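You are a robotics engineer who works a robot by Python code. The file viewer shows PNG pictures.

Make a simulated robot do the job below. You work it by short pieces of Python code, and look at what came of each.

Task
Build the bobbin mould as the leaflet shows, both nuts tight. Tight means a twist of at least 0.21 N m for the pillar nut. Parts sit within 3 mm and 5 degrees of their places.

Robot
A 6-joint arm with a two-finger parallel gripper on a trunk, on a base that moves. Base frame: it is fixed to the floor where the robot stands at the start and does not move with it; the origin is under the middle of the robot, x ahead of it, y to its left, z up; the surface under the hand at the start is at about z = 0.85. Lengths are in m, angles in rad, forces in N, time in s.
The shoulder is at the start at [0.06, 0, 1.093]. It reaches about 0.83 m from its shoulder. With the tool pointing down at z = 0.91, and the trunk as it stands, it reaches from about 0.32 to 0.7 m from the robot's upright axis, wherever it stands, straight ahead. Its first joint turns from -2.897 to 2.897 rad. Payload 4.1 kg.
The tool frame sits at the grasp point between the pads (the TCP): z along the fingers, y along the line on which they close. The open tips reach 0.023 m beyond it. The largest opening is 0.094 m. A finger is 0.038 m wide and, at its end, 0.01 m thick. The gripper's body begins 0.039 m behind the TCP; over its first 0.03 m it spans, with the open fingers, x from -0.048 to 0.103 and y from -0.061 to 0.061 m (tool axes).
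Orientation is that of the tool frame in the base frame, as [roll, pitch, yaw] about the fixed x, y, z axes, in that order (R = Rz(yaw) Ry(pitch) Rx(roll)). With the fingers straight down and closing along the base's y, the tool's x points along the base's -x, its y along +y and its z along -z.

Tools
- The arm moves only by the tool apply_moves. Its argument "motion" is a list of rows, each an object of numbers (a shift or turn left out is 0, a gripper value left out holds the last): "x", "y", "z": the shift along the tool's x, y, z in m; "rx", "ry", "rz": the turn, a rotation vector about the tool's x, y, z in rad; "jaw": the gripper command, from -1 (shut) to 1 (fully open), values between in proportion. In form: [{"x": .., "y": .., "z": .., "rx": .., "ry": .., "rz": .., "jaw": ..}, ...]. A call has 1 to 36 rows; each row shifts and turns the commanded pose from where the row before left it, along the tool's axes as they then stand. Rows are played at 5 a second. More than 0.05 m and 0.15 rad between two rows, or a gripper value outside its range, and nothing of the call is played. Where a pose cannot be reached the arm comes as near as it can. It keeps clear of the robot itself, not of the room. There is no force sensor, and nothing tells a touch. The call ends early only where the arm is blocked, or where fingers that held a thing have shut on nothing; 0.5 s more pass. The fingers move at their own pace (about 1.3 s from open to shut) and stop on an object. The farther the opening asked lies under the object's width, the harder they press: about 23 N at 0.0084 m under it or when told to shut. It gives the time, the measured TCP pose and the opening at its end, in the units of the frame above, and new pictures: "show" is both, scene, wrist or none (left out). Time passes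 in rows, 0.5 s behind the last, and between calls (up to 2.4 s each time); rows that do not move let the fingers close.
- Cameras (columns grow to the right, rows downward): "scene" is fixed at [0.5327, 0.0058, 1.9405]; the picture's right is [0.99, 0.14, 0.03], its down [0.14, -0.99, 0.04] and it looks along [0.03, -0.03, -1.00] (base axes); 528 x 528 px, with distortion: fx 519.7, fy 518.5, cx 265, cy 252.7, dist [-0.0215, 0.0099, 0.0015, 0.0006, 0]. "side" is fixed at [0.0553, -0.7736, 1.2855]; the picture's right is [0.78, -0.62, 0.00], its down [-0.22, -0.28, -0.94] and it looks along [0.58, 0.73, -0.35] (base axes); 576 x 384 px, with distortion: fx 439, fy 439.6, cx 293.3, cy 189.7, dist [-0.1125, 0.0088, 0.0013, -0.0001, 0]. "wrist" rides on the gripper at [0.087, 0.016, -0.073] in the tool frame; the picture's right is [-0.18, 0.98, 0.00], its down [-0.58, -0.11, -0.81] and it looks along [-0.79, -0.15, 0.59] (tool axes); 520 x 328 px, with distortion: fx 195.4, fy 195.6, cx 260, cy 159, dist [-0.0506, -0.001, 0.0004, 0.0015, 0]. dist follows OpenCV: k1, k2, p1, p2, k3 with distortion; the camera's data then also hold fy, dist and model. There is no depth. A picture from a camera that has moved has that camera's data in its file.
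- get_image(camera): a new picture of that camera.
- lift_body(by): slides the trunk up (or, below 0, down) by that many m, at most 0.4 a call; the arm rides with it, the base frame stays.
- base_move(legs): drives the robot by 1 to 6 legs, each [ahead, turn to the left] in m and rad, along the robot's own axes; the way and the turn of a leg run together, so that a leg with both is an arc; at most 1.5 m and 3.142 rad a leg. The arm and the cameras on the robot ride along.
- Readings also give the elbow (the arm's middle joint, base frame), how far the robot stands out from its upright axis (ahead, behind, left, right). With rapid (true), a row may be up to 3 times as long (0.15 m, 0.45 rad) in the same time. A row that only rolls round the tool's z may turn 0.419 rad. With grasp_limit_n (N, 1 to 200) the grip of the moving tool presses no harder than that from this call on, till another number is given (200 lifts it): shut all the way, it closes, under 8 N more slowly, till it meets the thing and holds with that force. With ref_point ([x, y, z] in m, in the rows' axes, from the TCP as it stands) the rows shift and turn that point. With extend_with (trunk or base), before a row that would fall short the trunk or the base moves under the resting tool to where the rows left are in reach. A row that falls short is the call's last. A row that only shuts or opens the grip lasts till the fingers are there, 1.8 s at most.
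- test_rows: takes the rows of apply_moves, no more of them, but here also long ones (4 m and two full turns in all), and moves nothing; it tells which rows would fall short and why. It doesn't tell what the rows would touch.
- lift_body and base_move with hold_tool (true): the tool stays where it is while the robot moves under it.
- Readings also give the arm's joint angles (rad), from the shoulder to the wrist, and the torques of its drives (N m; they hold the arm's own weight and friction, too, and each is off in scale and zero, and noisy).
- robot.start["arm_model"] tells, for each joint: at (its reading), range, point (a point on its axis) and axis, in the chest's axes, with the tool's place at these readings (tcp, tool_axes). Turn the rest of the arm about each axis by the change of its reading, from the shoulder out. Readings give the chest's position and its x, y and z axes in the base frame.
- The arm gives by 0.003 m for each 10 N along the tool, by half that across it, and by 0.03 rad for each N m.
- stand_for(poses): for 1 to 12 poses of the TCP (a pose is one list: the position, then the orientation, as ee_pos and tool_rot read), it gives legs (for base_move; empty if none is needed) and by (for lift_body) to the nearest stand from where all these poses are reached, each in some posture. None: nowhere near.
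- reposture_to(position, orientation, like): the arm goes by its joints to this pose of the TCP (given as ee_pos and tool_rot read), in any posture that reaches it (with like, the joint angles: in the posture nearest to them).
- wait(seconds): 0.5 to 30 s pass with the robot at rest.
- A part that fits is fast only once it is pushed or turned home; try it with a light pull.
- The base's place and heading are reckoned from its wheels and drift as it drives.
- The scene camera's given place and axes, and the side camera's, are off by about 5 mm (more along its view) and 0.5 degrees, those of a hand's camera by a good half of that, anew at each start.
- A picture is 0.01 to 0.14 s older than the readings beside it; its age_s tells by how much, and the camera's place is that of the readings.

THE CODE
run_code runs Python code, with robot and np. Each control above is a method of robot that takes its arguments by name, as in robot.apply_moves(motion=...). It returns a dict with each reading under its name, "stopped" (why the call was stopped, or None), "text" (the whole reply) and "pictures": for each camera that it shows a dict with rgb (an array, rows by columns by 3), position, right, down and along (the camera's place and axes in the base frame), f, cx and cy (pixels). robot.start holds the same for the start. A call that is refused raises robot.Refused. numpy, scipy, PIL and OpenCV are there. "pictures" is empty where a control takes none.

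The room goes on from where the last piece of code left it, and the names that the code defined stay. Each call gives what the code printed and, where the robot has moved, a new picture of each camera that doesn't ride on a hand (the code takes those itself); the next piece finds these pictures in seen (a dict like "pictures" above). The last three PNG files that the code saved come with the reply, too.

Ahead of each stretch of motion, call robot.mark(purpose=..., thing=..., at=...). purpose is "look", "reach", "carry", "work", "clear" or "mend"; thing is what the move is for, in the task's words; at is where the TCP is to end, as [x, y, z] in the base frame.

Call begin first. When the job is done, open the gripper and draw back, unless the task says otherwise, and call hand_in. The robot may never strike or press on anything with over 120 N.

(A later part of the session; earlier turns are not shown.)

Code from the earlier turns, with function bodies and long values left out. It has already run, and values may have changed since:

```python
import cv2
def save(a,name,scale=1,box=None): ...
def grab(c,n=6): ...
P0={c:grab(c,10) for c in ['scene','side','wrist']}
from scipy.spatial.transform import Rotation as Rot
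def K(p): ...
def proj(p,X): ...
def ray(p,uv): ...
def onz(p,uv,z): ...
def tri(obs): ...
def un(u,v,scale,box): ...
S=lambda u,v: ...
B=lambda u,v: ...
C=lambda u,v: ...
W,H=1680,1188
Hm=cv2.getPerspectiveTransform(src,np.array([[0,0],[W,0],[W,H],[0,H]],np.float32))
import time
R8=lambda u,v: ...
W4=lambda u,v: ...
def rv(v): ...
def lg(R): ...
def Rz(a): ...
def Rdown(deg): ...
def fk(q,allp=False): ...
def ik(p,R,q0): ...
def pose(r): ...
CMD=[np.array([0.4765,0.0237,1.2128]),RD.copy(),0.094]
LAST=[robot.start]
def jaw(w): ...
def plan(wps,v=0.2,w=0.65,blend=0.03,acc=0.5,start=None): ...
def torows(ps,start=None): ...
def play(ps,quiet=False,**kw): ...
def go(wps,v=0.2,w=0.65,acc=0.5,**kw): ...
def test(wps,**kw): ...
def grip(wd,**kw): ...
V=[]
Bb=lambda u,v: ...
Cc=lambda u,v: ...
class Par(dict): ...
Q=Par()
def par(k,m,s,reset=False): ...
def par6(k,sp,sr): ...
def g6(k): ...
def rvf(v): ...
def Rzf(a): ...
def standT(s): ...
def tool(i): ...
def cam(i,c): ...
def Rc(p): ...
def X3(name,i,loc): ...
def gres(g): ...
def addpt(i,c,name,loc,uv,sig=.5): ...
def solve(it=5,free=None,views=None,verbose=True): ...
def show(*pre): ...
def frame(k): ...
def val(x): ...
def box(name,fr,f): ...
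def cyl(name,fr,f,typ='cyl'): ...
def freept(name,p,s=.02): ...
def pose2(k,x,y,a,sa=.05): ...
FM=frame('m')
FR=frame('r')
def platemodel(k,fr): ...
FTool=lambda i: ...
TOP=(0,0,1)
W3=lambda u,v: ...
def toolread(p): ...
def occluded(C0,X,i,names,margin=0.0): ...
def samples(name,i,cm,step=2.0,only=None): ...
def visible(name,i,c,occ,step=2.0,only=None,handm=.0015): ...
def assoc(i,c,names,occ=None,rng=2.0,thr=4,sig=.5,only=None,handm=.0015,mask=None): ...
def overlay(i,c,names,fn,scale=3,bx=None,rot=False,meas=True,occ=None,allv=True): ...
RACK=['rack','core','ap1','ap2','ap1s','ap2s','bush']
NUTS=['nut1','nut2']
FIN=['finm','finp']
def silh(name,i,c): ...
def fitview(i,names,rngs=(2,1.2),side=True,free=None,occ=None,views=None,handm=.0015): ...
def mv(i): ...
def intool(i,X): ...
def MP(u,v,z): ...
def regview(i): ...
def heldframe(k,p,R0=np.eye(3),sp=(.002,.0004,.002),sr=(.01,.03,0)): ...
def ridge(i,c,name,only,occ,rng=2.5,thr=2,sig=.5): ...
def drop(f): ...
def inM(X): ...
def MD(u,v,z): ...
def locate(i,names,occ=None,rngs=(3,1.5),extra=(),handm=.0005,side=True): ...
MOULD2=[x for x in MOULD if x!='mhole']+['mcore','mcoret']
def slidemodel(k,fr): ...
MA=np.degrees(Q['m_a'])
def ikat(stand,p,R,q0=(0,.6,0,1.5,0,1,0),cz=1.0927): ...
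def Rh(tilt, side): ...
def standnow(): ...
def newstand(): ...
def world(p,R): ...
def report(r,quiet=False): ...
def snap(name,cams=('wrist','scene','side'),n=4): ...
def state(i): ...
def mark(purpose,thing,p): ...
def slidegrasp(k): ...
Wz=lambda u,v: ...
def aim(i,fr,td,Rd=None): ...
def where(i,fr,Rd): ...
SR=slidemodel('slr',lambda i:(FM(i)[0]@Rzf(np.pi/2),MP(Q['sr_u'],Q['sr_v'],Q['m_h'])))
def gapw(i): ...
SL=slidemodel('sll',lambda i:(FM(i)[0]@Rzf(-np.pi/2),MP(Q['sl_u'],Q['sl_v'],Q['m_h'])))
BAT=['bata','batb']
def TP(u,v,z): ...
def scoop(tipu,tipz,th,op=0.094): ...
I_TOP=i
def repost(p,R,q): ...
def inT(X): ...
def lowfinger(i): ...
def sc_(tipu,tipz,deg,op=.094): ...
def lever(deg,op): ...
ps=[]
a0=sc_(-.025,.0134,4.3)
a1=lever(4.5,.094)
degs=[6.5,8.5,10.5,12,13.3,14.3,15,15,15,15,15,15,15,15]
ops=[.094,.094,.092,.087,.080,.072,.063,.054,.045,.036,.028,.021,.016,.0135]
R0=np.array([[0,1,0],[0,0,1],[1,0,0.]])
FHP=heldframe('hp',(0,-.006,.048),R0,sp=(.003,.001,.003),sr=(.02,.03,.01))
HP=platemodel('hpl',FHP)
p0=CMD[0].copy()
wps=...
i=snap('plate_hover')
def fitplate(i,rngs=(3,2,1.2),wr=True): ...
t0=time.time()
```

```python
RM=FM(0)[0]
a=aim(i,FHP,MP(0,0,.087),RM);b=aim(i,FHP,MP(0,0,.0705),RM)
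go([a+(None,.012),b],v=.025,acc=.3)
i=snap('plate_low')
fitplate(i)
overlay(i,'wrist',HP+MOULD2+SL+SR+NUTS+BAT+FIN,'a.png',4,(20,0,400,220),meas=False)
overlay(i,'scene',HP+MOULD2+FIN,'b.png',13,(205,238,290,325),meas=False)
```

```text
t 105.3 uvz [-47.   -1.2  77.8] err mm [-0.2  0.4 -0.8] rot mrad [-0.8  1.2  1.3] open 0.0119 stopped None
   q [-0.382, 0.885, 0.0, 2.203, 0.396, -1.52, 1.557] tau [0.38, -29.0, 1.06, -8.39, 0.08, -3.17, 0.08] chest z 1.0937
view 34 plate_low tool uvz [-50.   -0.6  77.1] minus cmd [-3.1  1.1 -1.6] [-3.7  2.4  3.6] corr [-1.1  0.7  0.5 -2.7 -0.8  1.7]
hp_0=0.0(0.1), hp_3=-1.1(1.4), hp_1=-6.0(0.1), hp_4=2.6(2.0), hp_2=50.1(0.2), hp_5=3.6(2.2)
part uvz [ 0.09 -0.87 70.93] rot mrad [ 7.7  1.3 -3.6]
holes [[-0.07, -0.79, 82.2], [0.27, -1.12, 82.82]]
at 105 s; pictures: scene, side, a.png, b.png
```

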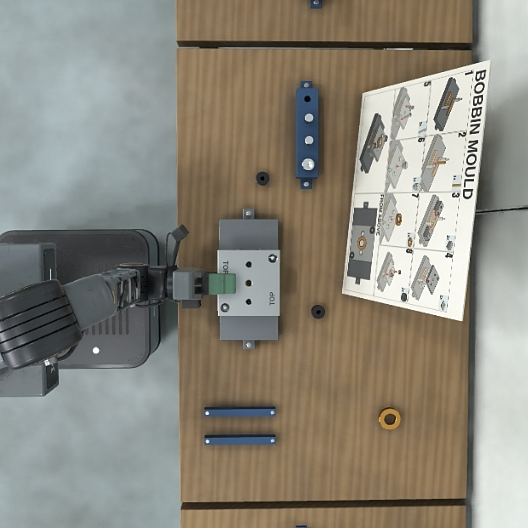

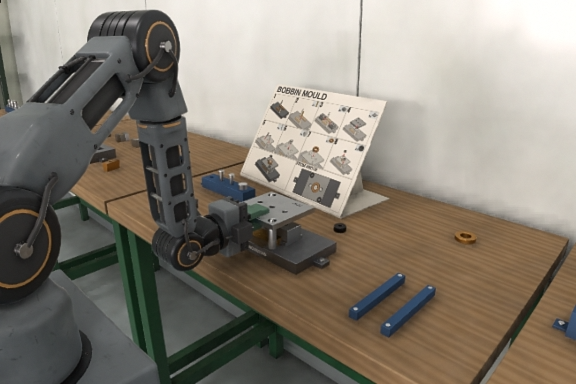

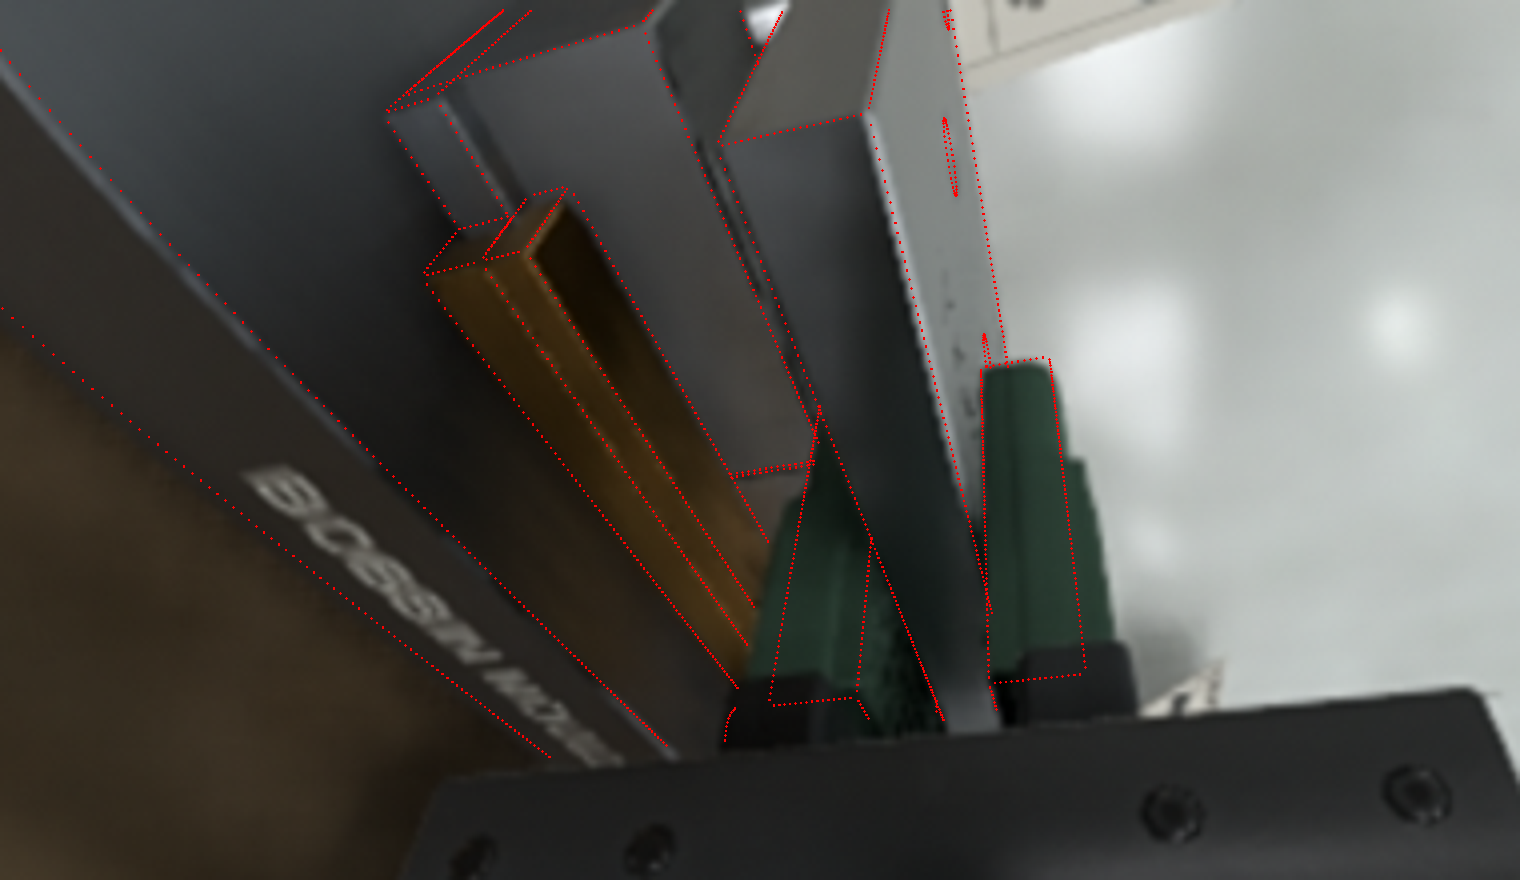

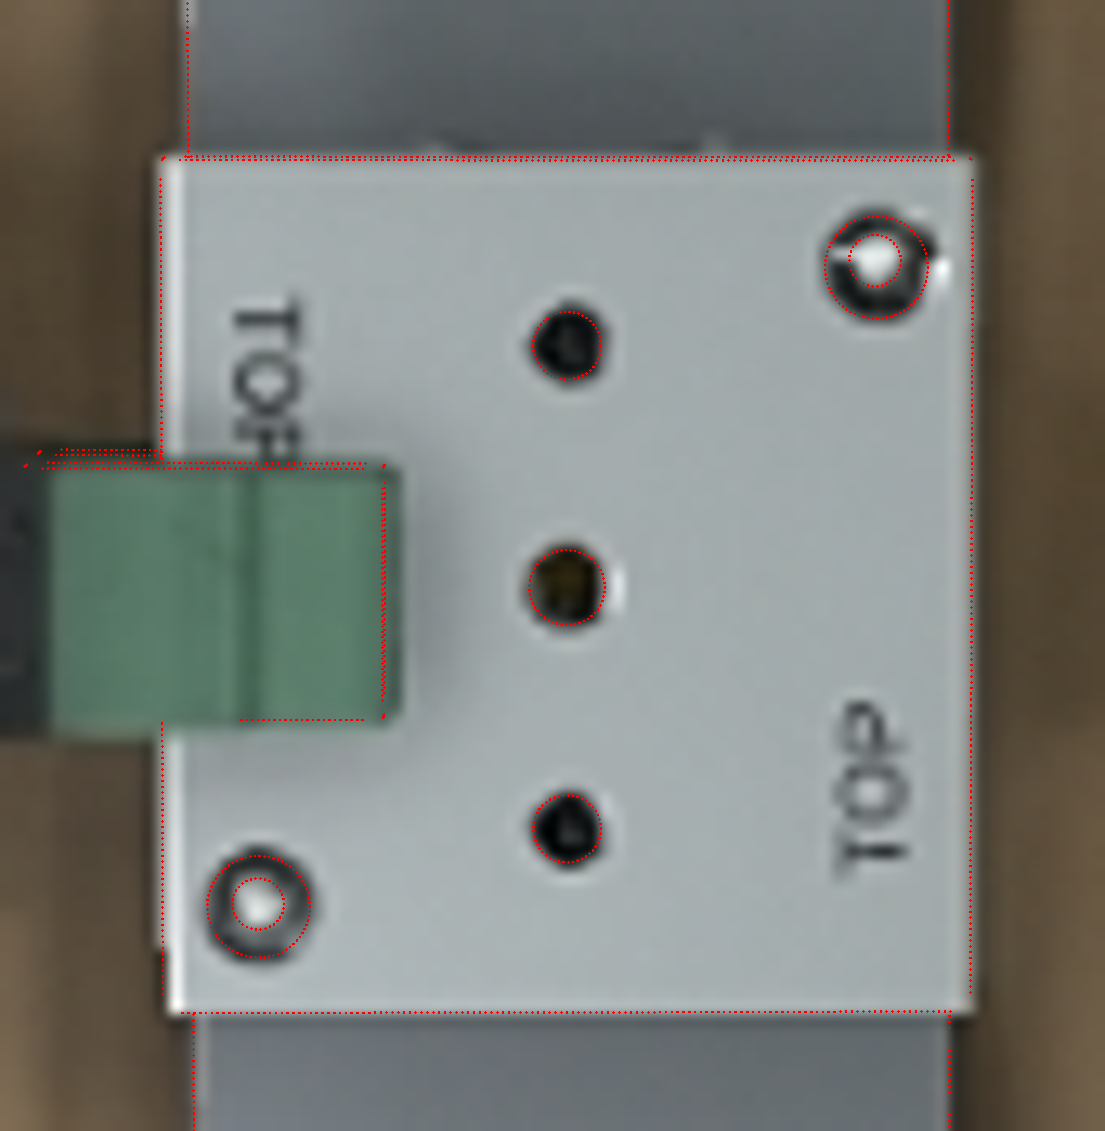

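```python
drop(lambda k:k[0]==i and k[1]=='wrist')
p0,R0_=CMD[0].copy(),CMD[1].copy();D=rv(MD(-.004,0,.003));c=MP(0,0,.077)
p1=c+D@(p0-c)+MD(0,.0008,0)
go([(p1+[0,0,-.002],D@R0_,None,.01),(p1+[0,0,-.011],)],v=.015,acc=.3)
i=snap('plate_in')
def fitplate2(i):
    names=HP+MOULD2+SL+SR+NUTS
    for rng in(2,1.2):
        assoc(i,'scene',HP,names,rng=rng,handm=.005);assoc(i,'side',HP,names,rng=rng,handm=.005)
        solve(3,views=[i],free=lambda k:k.startswith((f'v{i}_','hp_')),verbose=False)
    state(i);where(i,FHP,RM)
fitplate2(i)
overlay(i,'side',HP+MOULD2+SL+SR+FIN,'c.png',10,(200,170,340,275),meas=False)
```

```text
t 106.6 uvz [-48.1  -0.2  67.2] err mm [-1.3  0.7 -0.4] rot mrad [ 2.2  3.2 -0.6] open 0.0119 stopped None
   q [-0.386, 0.92, 0.0, 2.187, 0.396, -1.536, 1.562] tau [0.4, -29.76, 1.21, -7.87, -0.3, -3.09, 0.12] chest z 1.0937
view 35 plate_in tool uvz [-49.5   0.2  67.5] minus cmd [-2.7  1.2 -0.1] [ 1.1  3.6 -1.5] corr [ 0.2  0.  -0.3  0.   0.1  0. ]
part uvz [-0.04 -0.12 61.06] rot mrad [ 5.2  2.2 -3.7]
at 107 s; pictures: scene, side, c.png
```

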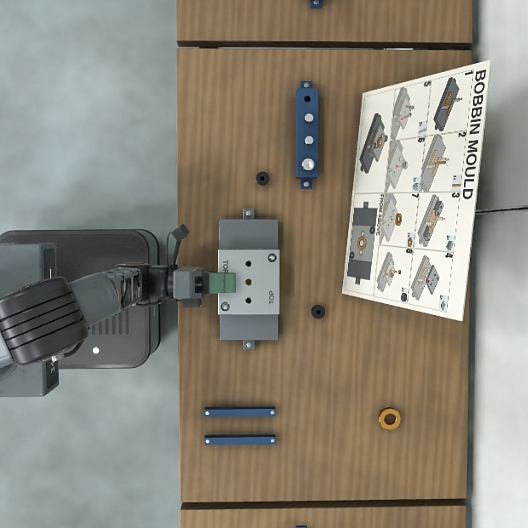

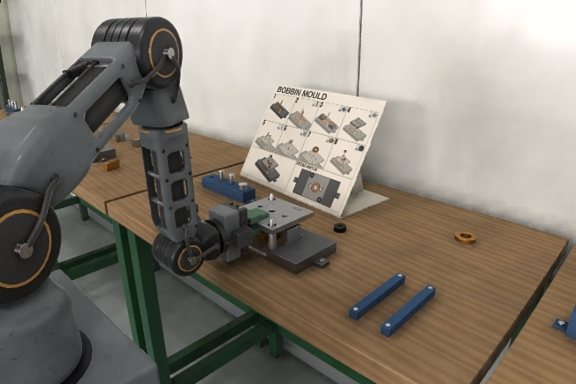

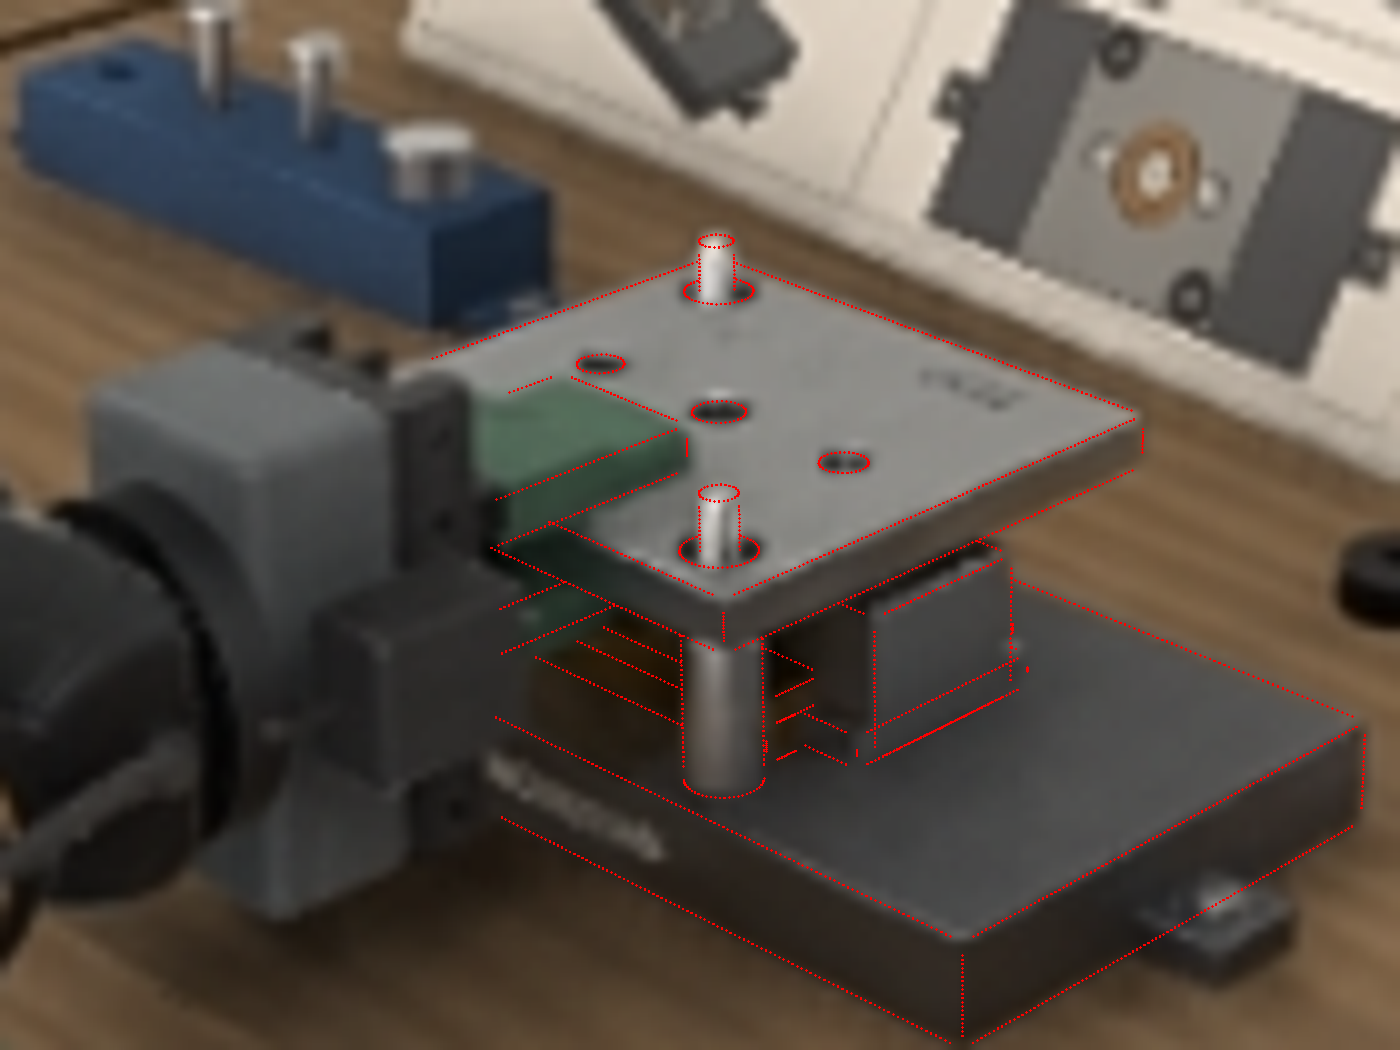

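```python
p0=CMD[0].copy()
go([(p0+[0,0,-.008],)],v=.015,acc=.3)
i=snap('plate_down');fitplate2(i)
overlay(i,'side',HP+MOULD2+SL+SR+FIN,'c.png',10,(200,170,340,275),meas=False)
save(V[i]['wrist']['rgb'],'a.png',4,(20,0,400,220))
```

```text
t 107.8 uvz [-48.   -0.8  61.6] err mm [-1.2  0.2  2. ] rot mrad [ -4.9 -11.7  -0.7] open 0.0119 stopped None
   q [-0.384, 0.948, 0.0, 2.168, 0.396, -1.557, 1.562] tau [0.63, -22.56, 1.16, -5.49, -0.35, -1.51, 0.14] chest z 1.0934
view 36 plate_down tool uvz [-48.1   0.1  60.7] minus cmd [-1.3  1.1  1. ] [-2.6 -9.5 -1.2] corr [ 0.   0.1  0.3  0.  -0.1  0.1]
part uvz [ 0.05  0.29 55.43] rot mrad [  1.4 -11.1  -2.8]
at 108 s; pictures: scene, side, c.png, a.png
```

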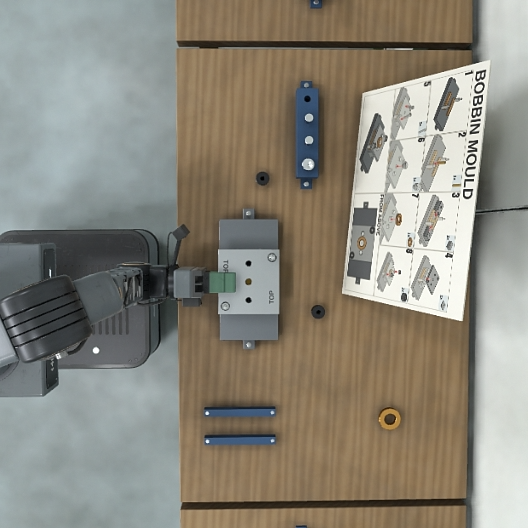

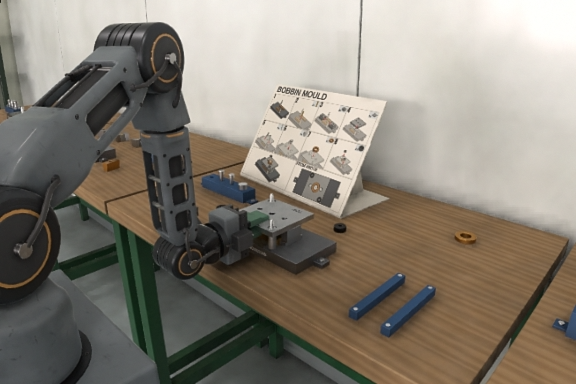

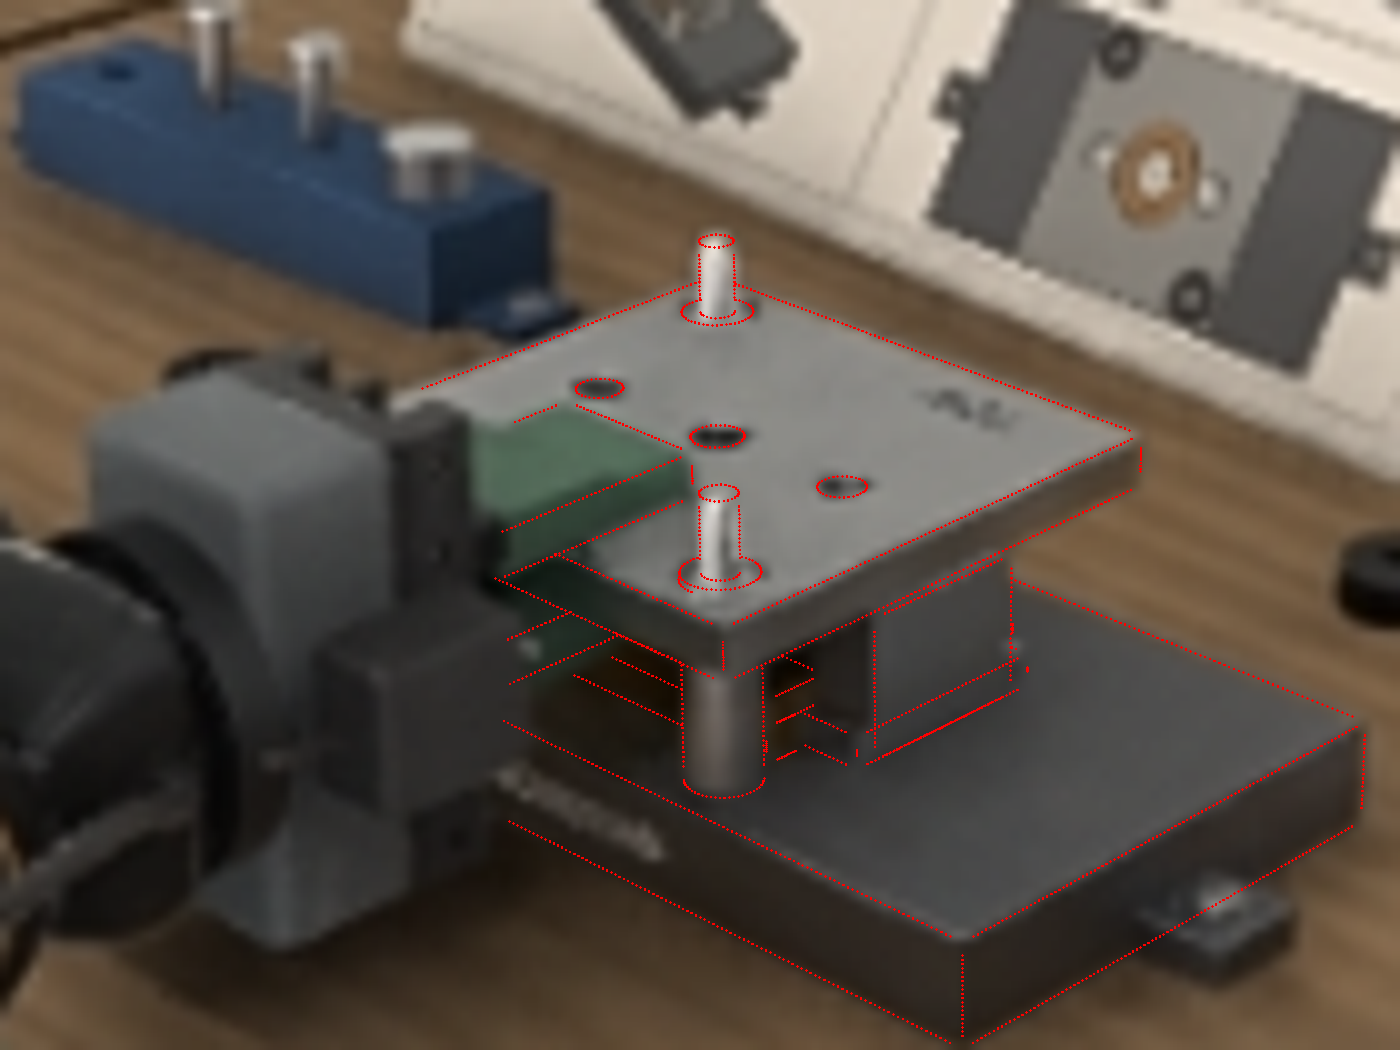

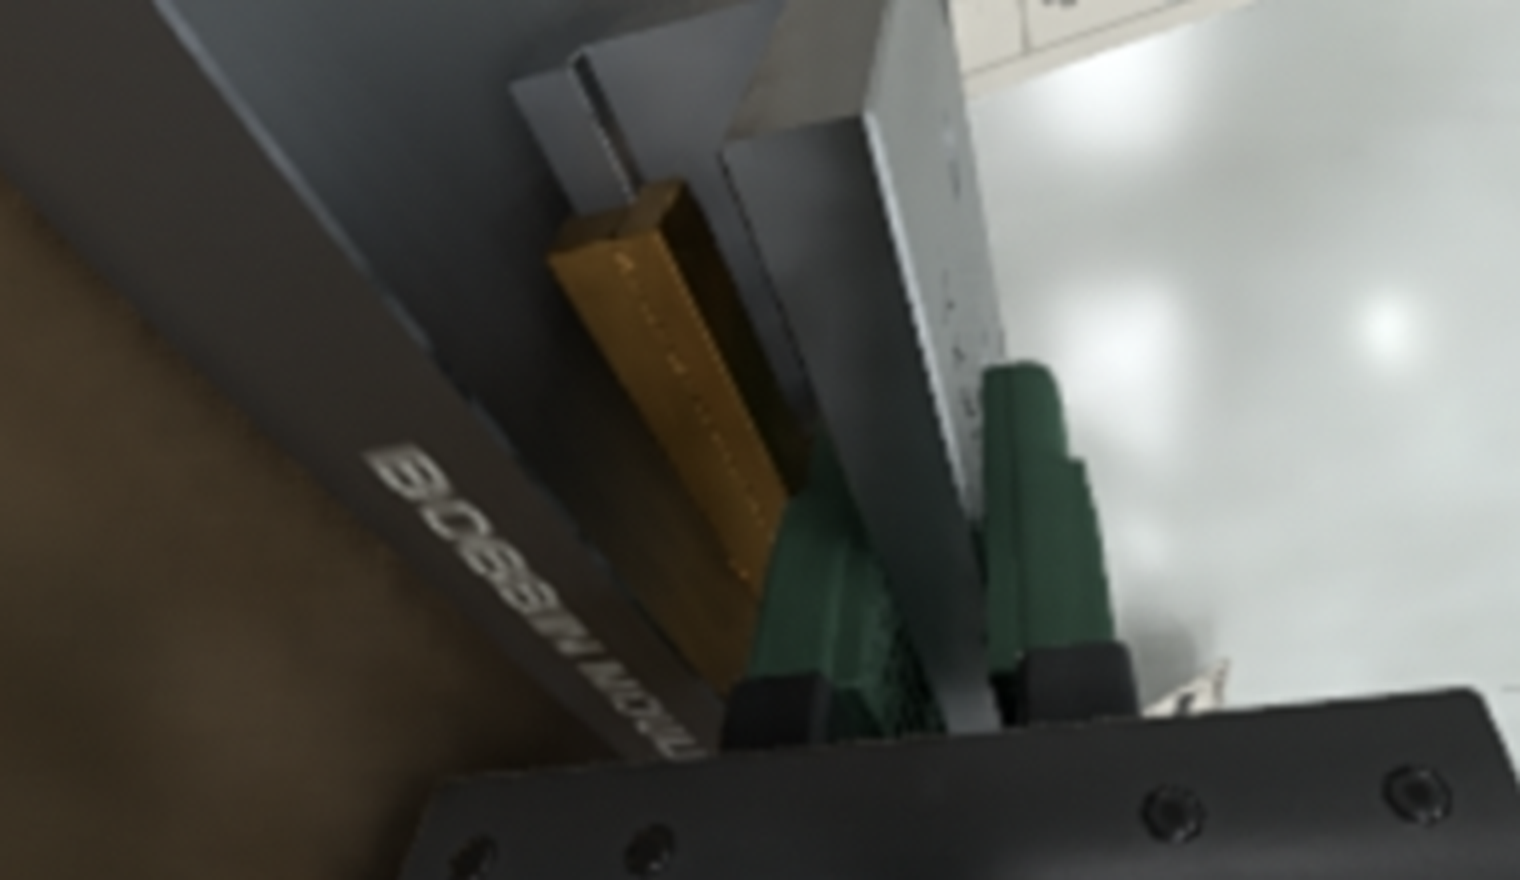

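```python
p0=CMD[0].copy()
tgt=MP(-.125,0.02,.14)
mark('clear','top plate',tgt)
play([(p0+MD(-.0005,0,.0008),CMD[1],.020)])
go([(p0+MD(-.055,0,.001),None,None,.06),(tgt,Rh(.15,1),.03,.12)],acc=.4)
i=snap('after_plate')
par('mp_u',0,.0004);par('mp_v',0,.0004);par('mp_a',0,.005);par('mp_z',.0547,.001)
FMP=lambda i:(FM(i)[0]@Rzf(Q['mp_a']),MP(Q['mp_u'],Q['mp_v'],Q['mp_z']));MPL=platemodel('mpl',FMP)
for rng in(1.5,1):
    for c in('scene','side'): assoc(i,c,['mpl','mplc','mplan','mplaf'],MPL+MOULD2,rng=rng,handm=.005)
    solve(3,views=[i],free=lambda k:k.startswith('mp_'),verbose=False)
show('mp_')
def blob(i,X,z,r=4.5):
    cm=cam(i,'scene');im=V[i]['scene']['rgb'].astype(float).mean(2);uv=proj(cm,X)[0]
    yy,xx=np.mgrid[:528,:528]
    for _ in range(3):
        d=np.hypot(xx-uv[0],yy-uv[1]);bg=np.median(im[(d>r)&(d<r+2)]);w=np.clip((bg*.93-im)/(bg*.93-70),0,1)*(d<r);uv=np.array([(w*xx).sum(),(w*yy).sum()])/w.sum()
    return inM(onz(cm,uv,Q['tz']+z))[0]*1e3
s_=[blob(I_TOP,MP(0,s*.039,.0545),.0545) for s in(-1,1)];p_=[blob(i,MP(0,s*.036,.0665),.0665) for s in(-1,0,1)]
print(s_,p_);print('angle',np.degrees(np.arctan(((s_[1][1]-s_[0][1])-(p_[2][1]-p_[0][1]))/2/12)))
overlay(i,'side',MPL+MOULD2+SL+SR,'c.png',10,(200,170,340,275),meas=False)
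a=cv2.warpPerspective(P0['scene']['rgb'],Hm,(W,H),flags=cv2.INTER_CUBIC);save(a,'a.png',3,(20,460,460,830))
```

```text
t 109.2 uvz [-47.4  -1.8  60.8] err mm [-0.1 -0.8  0.4] rot mrad [-3.8 -2.8 -1.7] open 0.0201 stopped None
   q [-0.382, 0.948, 0.0, 2.169, 0.393, -1.552, 1.562] tau [0.95, -19.6, 1.07, -3.35, 0.06, -0.85, 0.05] chest z 1.0932
t 111.8 uvz [-127.    21.   140.6] err mm [-2.   1.   0.6] rot mrad [-2.   3.2  0.6] open 0.0301 stopped None
   q [-0.571, 0.511, 0.0, 2.51, 0.59, -1.316, 1.501] tau [0.68, -14.91, 1.16, -4.39, 0.11, -0.88, 0.08] chest z 1.0932
mp_u=-0.0(0.2), mp_v=0.2(0.1), mp_a=-1.2(2.9), mp_z=55.4(0.2)
[array([ -0.3087, -39.5987,  54.5   ]), array([-0.1026, 39.0045, 54.5   ])] [array([ -0.3923, -36.1426,  66.5   ]), array([-0.3705,  0.1587, 66.5   ]), array([ 0.0315, 36.4578, 66.5   ])]
angle 14.042579961732113
at 112 s; pictures: scene, side, c.png, a.png
```

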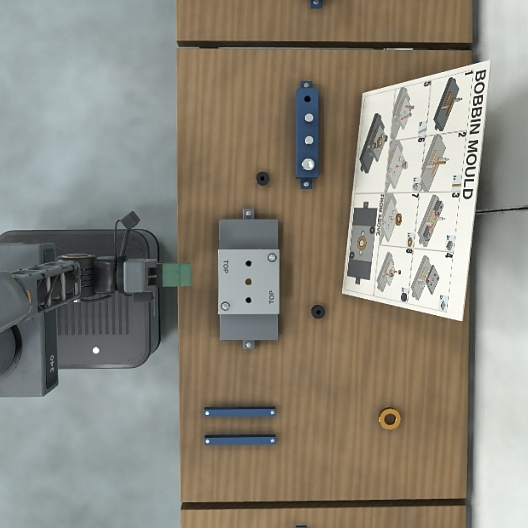

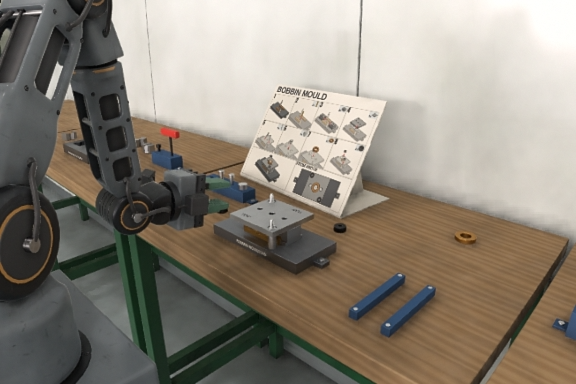

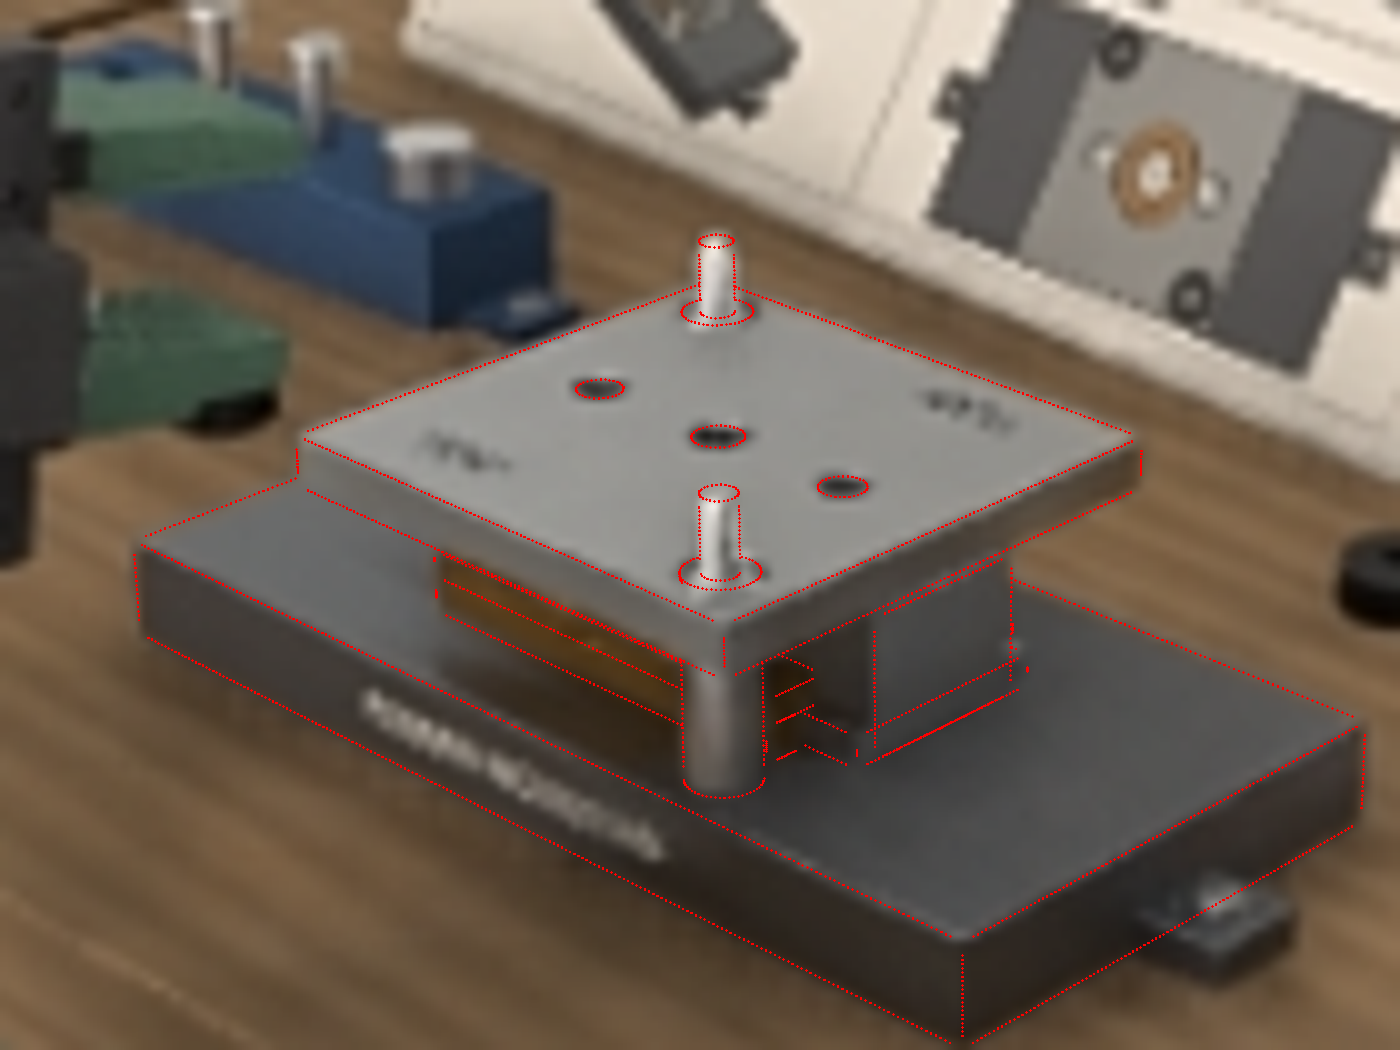

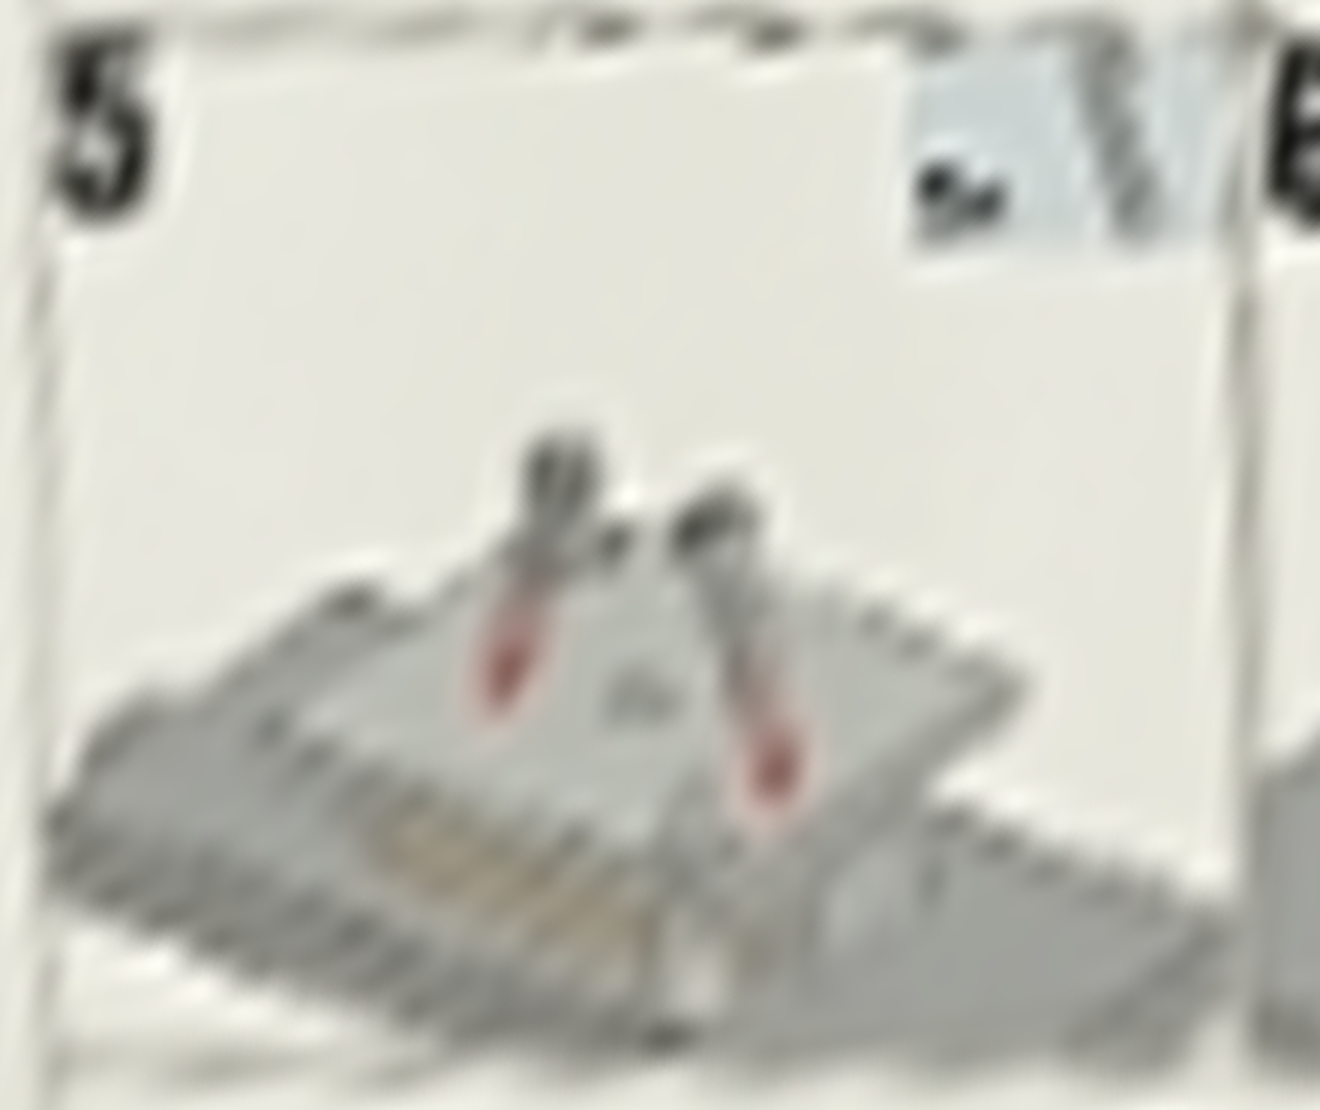

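```python
TH=np.radians(15)
RPICK=Rdown(MA)@rv([0,-TH,0]);print(RPICK[:,2]@RM, RPICK.T@[0,0,-1])
def pingrasp(k): return X3(k,0,TOP)[0]-RPICK@np.array([0,0,.0155]),RPICK
pg,_=pingrasp('ap2');print(inM(pg))
st=standnow();pw=pg+MD(-.22,0,.075)
q0=np.array(LAST[0]['joint angles']);q1,ok=ikat(st,pw,RPICK);print(q1,ok)
c=MP(st[0],st[1],0);c[2]=1.0937;Rb=Rz(Q['m_a']+np.radians(st[2]))
for s in np.linspace(0,1,9):
    p,R=fk(q0+(q1-q0)*s);print(inM(c+Rb@(p+.023*R[:,2])),inM(c+Rb@(p+R@[.1,.016,-.06])))
```

```text
[ 0.2588  0.     -0.9659] [0.2588 0.     0.9659]
[[0.1158 0.2797 0.0729]]
[-0.823   0.7255  0.      1.3577 -0.2464  0.8934  0.9632] True
[[-0.1037  0.0197  0.1377]] [[-0.1829  0.1201  0.1661]]
[[-0.0816  0.0843  0.1121]] [[-0.1717  0.1708  0.1513]]
[[-0.072   0.1461  0.0942]] [[-0.1712  0.2177  0.1409]]
[[-0.0723  0.1995  0.083 ]] [[-0.1785  0.2561  0.1346]]
[[-0.0786  0.2408  0.0779]] [[-0.1897  0.2836  0.1324]]
[[-0.0868  0.2684  0.0788]] [[-0.2011  0.2994  0.1347]]
[[-0.0936  0.2827  0.0864]] [[-0.2097  0.3049  0.1427]]
[[-0.0973  0.2855  0.1019]] [[-0.2145  0.3026  0.1577]]
[[-0.0983  0.2797  0.1267]] [[-0.2163  0.2957  0.181 ]]
at 112 s; pictures: none, as the robot has not moved
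```

```python
mark('reach','first angle pin',pg)
repost(pw,RPICK,q1)
r=robot.base_move(legs=[[0.21,0]]);newstand();LAST[0]=r;print(r['stopped'],standnow())
CMD[0],CMD[1]=world(*pose(r))
i=snap('stand3')
RACK2=[x for x in RACK if not x.startswith('core')]
cyl('corehole',FR,lambda i:(0,1.5*Q['r_p'],Q['r_h'],Q['r_h'],.0065),'circ')
locate(i,RACK2+NUTS,rngs=(3,2,1.2),extra=('st3',),side=False);show('st3');state(i)
overlay(i,'wrist',RACK2+NUTS+FIN,'a.png',4,(60,0,460,220),meas=False)
```

```text
t 114.9 uvz [-103.4  280.6  147.4] err mm [ 0.8  0.9 -0.5] rot mrad [ 1.5 -2.2 -1.6] open 0.0301 stopped None
   q [-0.82, 0.726, 0.0, 1.358, -0.25, 0.89, 0.967] tau [0.64, -23.2, 1.28, -10.1, -0.09, -0.11, 0.07] chest z 1.0933
None [-0.3751 -0.116   0.2548]
st3_x=-0.7(1.3), st3_y=3.3(1.0), st3_a=-1.3(2.6)
view 38 stand3 tool uvz [103.4 281.9 147.1] minus cmd [-1.5  0.4 -1.6] [-2.   0.7 -0. ] corr [-0.  -0.   0.3  0.1  0.7 -0. ]
at 117 s; pictures: scene, side, a.png
```

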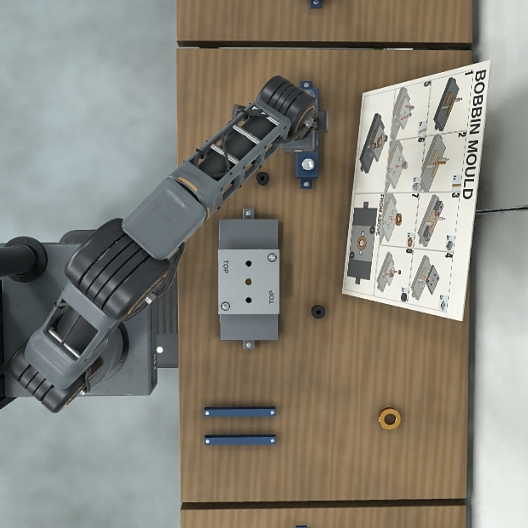

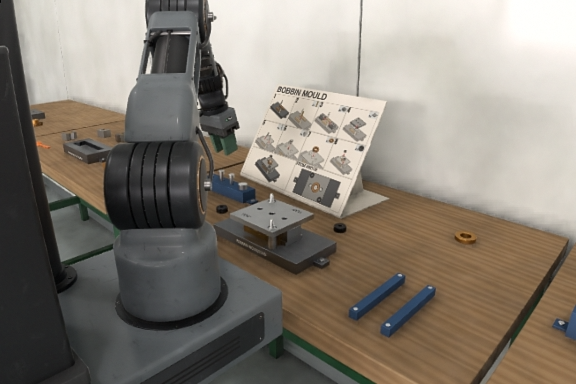

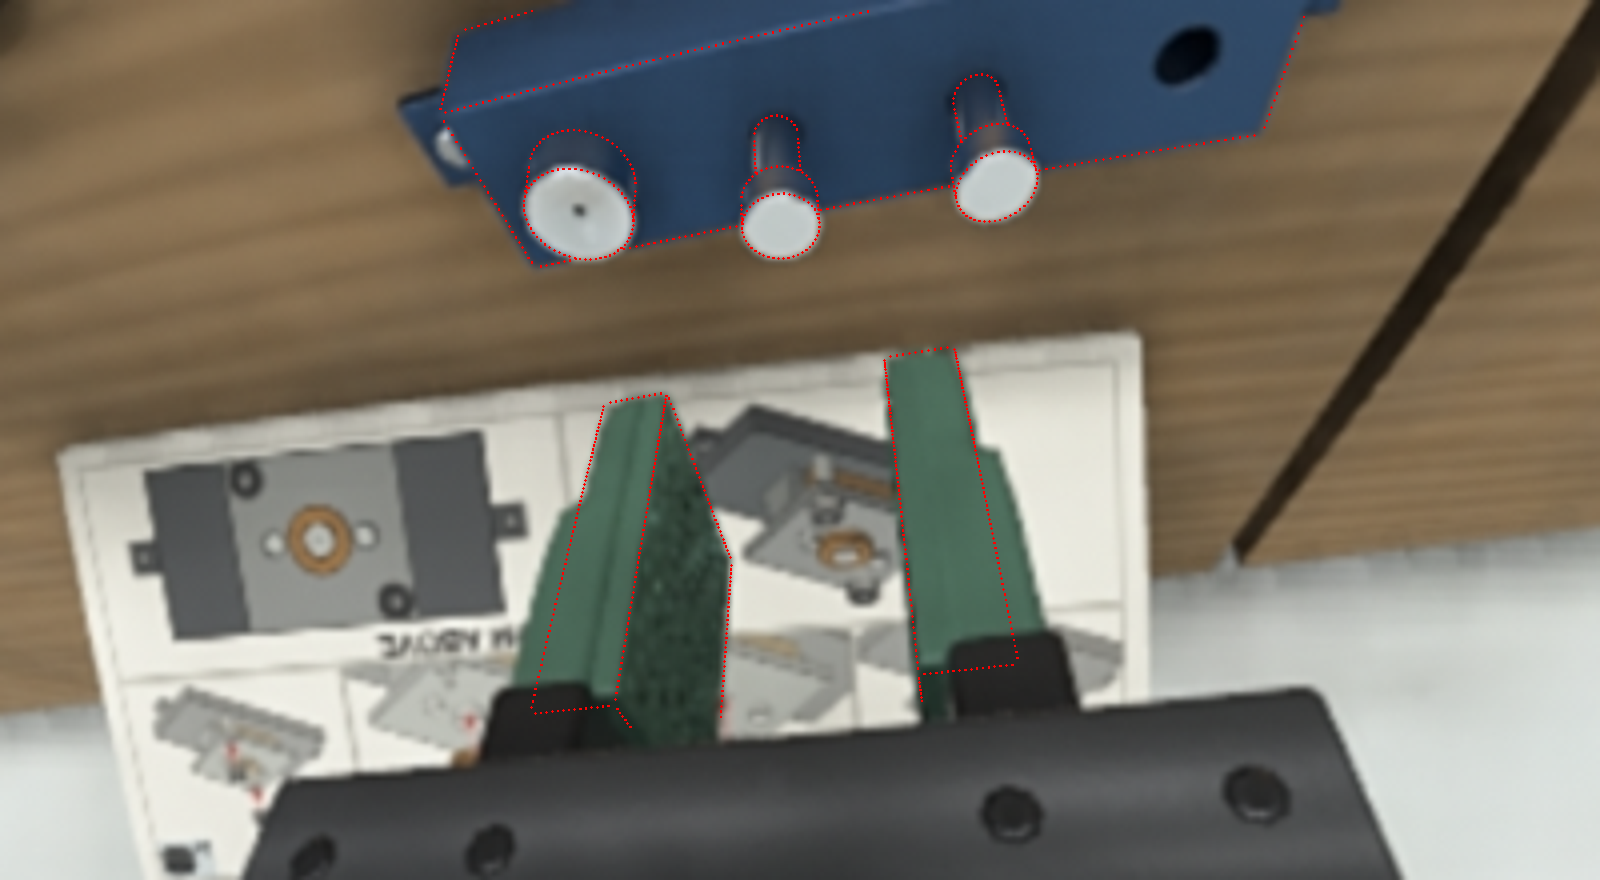

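```python
CMD[0],CMD[1]=tool(i);CMD[1]=Rot.from_matrix(CMD[1]).as_matrix()
pg,Rg=pingrasp('ap2')
go([(pg+MD(-.002,0,.02),Rg),(pg,None,None,.05)],v=.1)
i=snap('ap2_at');locate(i,RACK2,rngs=(3,2,1.2),side=False);ridge(i,'wrist','rack',['-0+'],RACK2);locate(i,RACK2,rngs=(1.2,),side=False);state(i)
print(intool(i,X3('ap2',i,TOP))*1e3)
overlay(i,'wrist',RACK2+FIN,'a.png',5,(110,0,410,190),meas=False)
```

```text
t 118.6 uvz [114.5 279.5  73.7] err mm [-1.3 -0.2  0.8] rot mrad [ 4.4 -4.2 -2.6] open 0.0301 stopped None
   q [-0.801, 0.866, 0.0, 1.349, -0.276, 0.759, 0.993] tau [0.72, -25.11, 1.09, -9.29, 0.0, -0.23, 0.06] chest z 1.0939
view 39 ap2_at tool uvz [115.6 279.6  72.9] minus cmd [-0.2 -0.2  0. ] [ 3.4 -2.7 -3. ] corr [ 1.2  0.1  0.6  1.  -1.  -0. ]
[[-0.1422  0.1389 15.5556]]
at 119 s; pictures: scene, side, a.png
```

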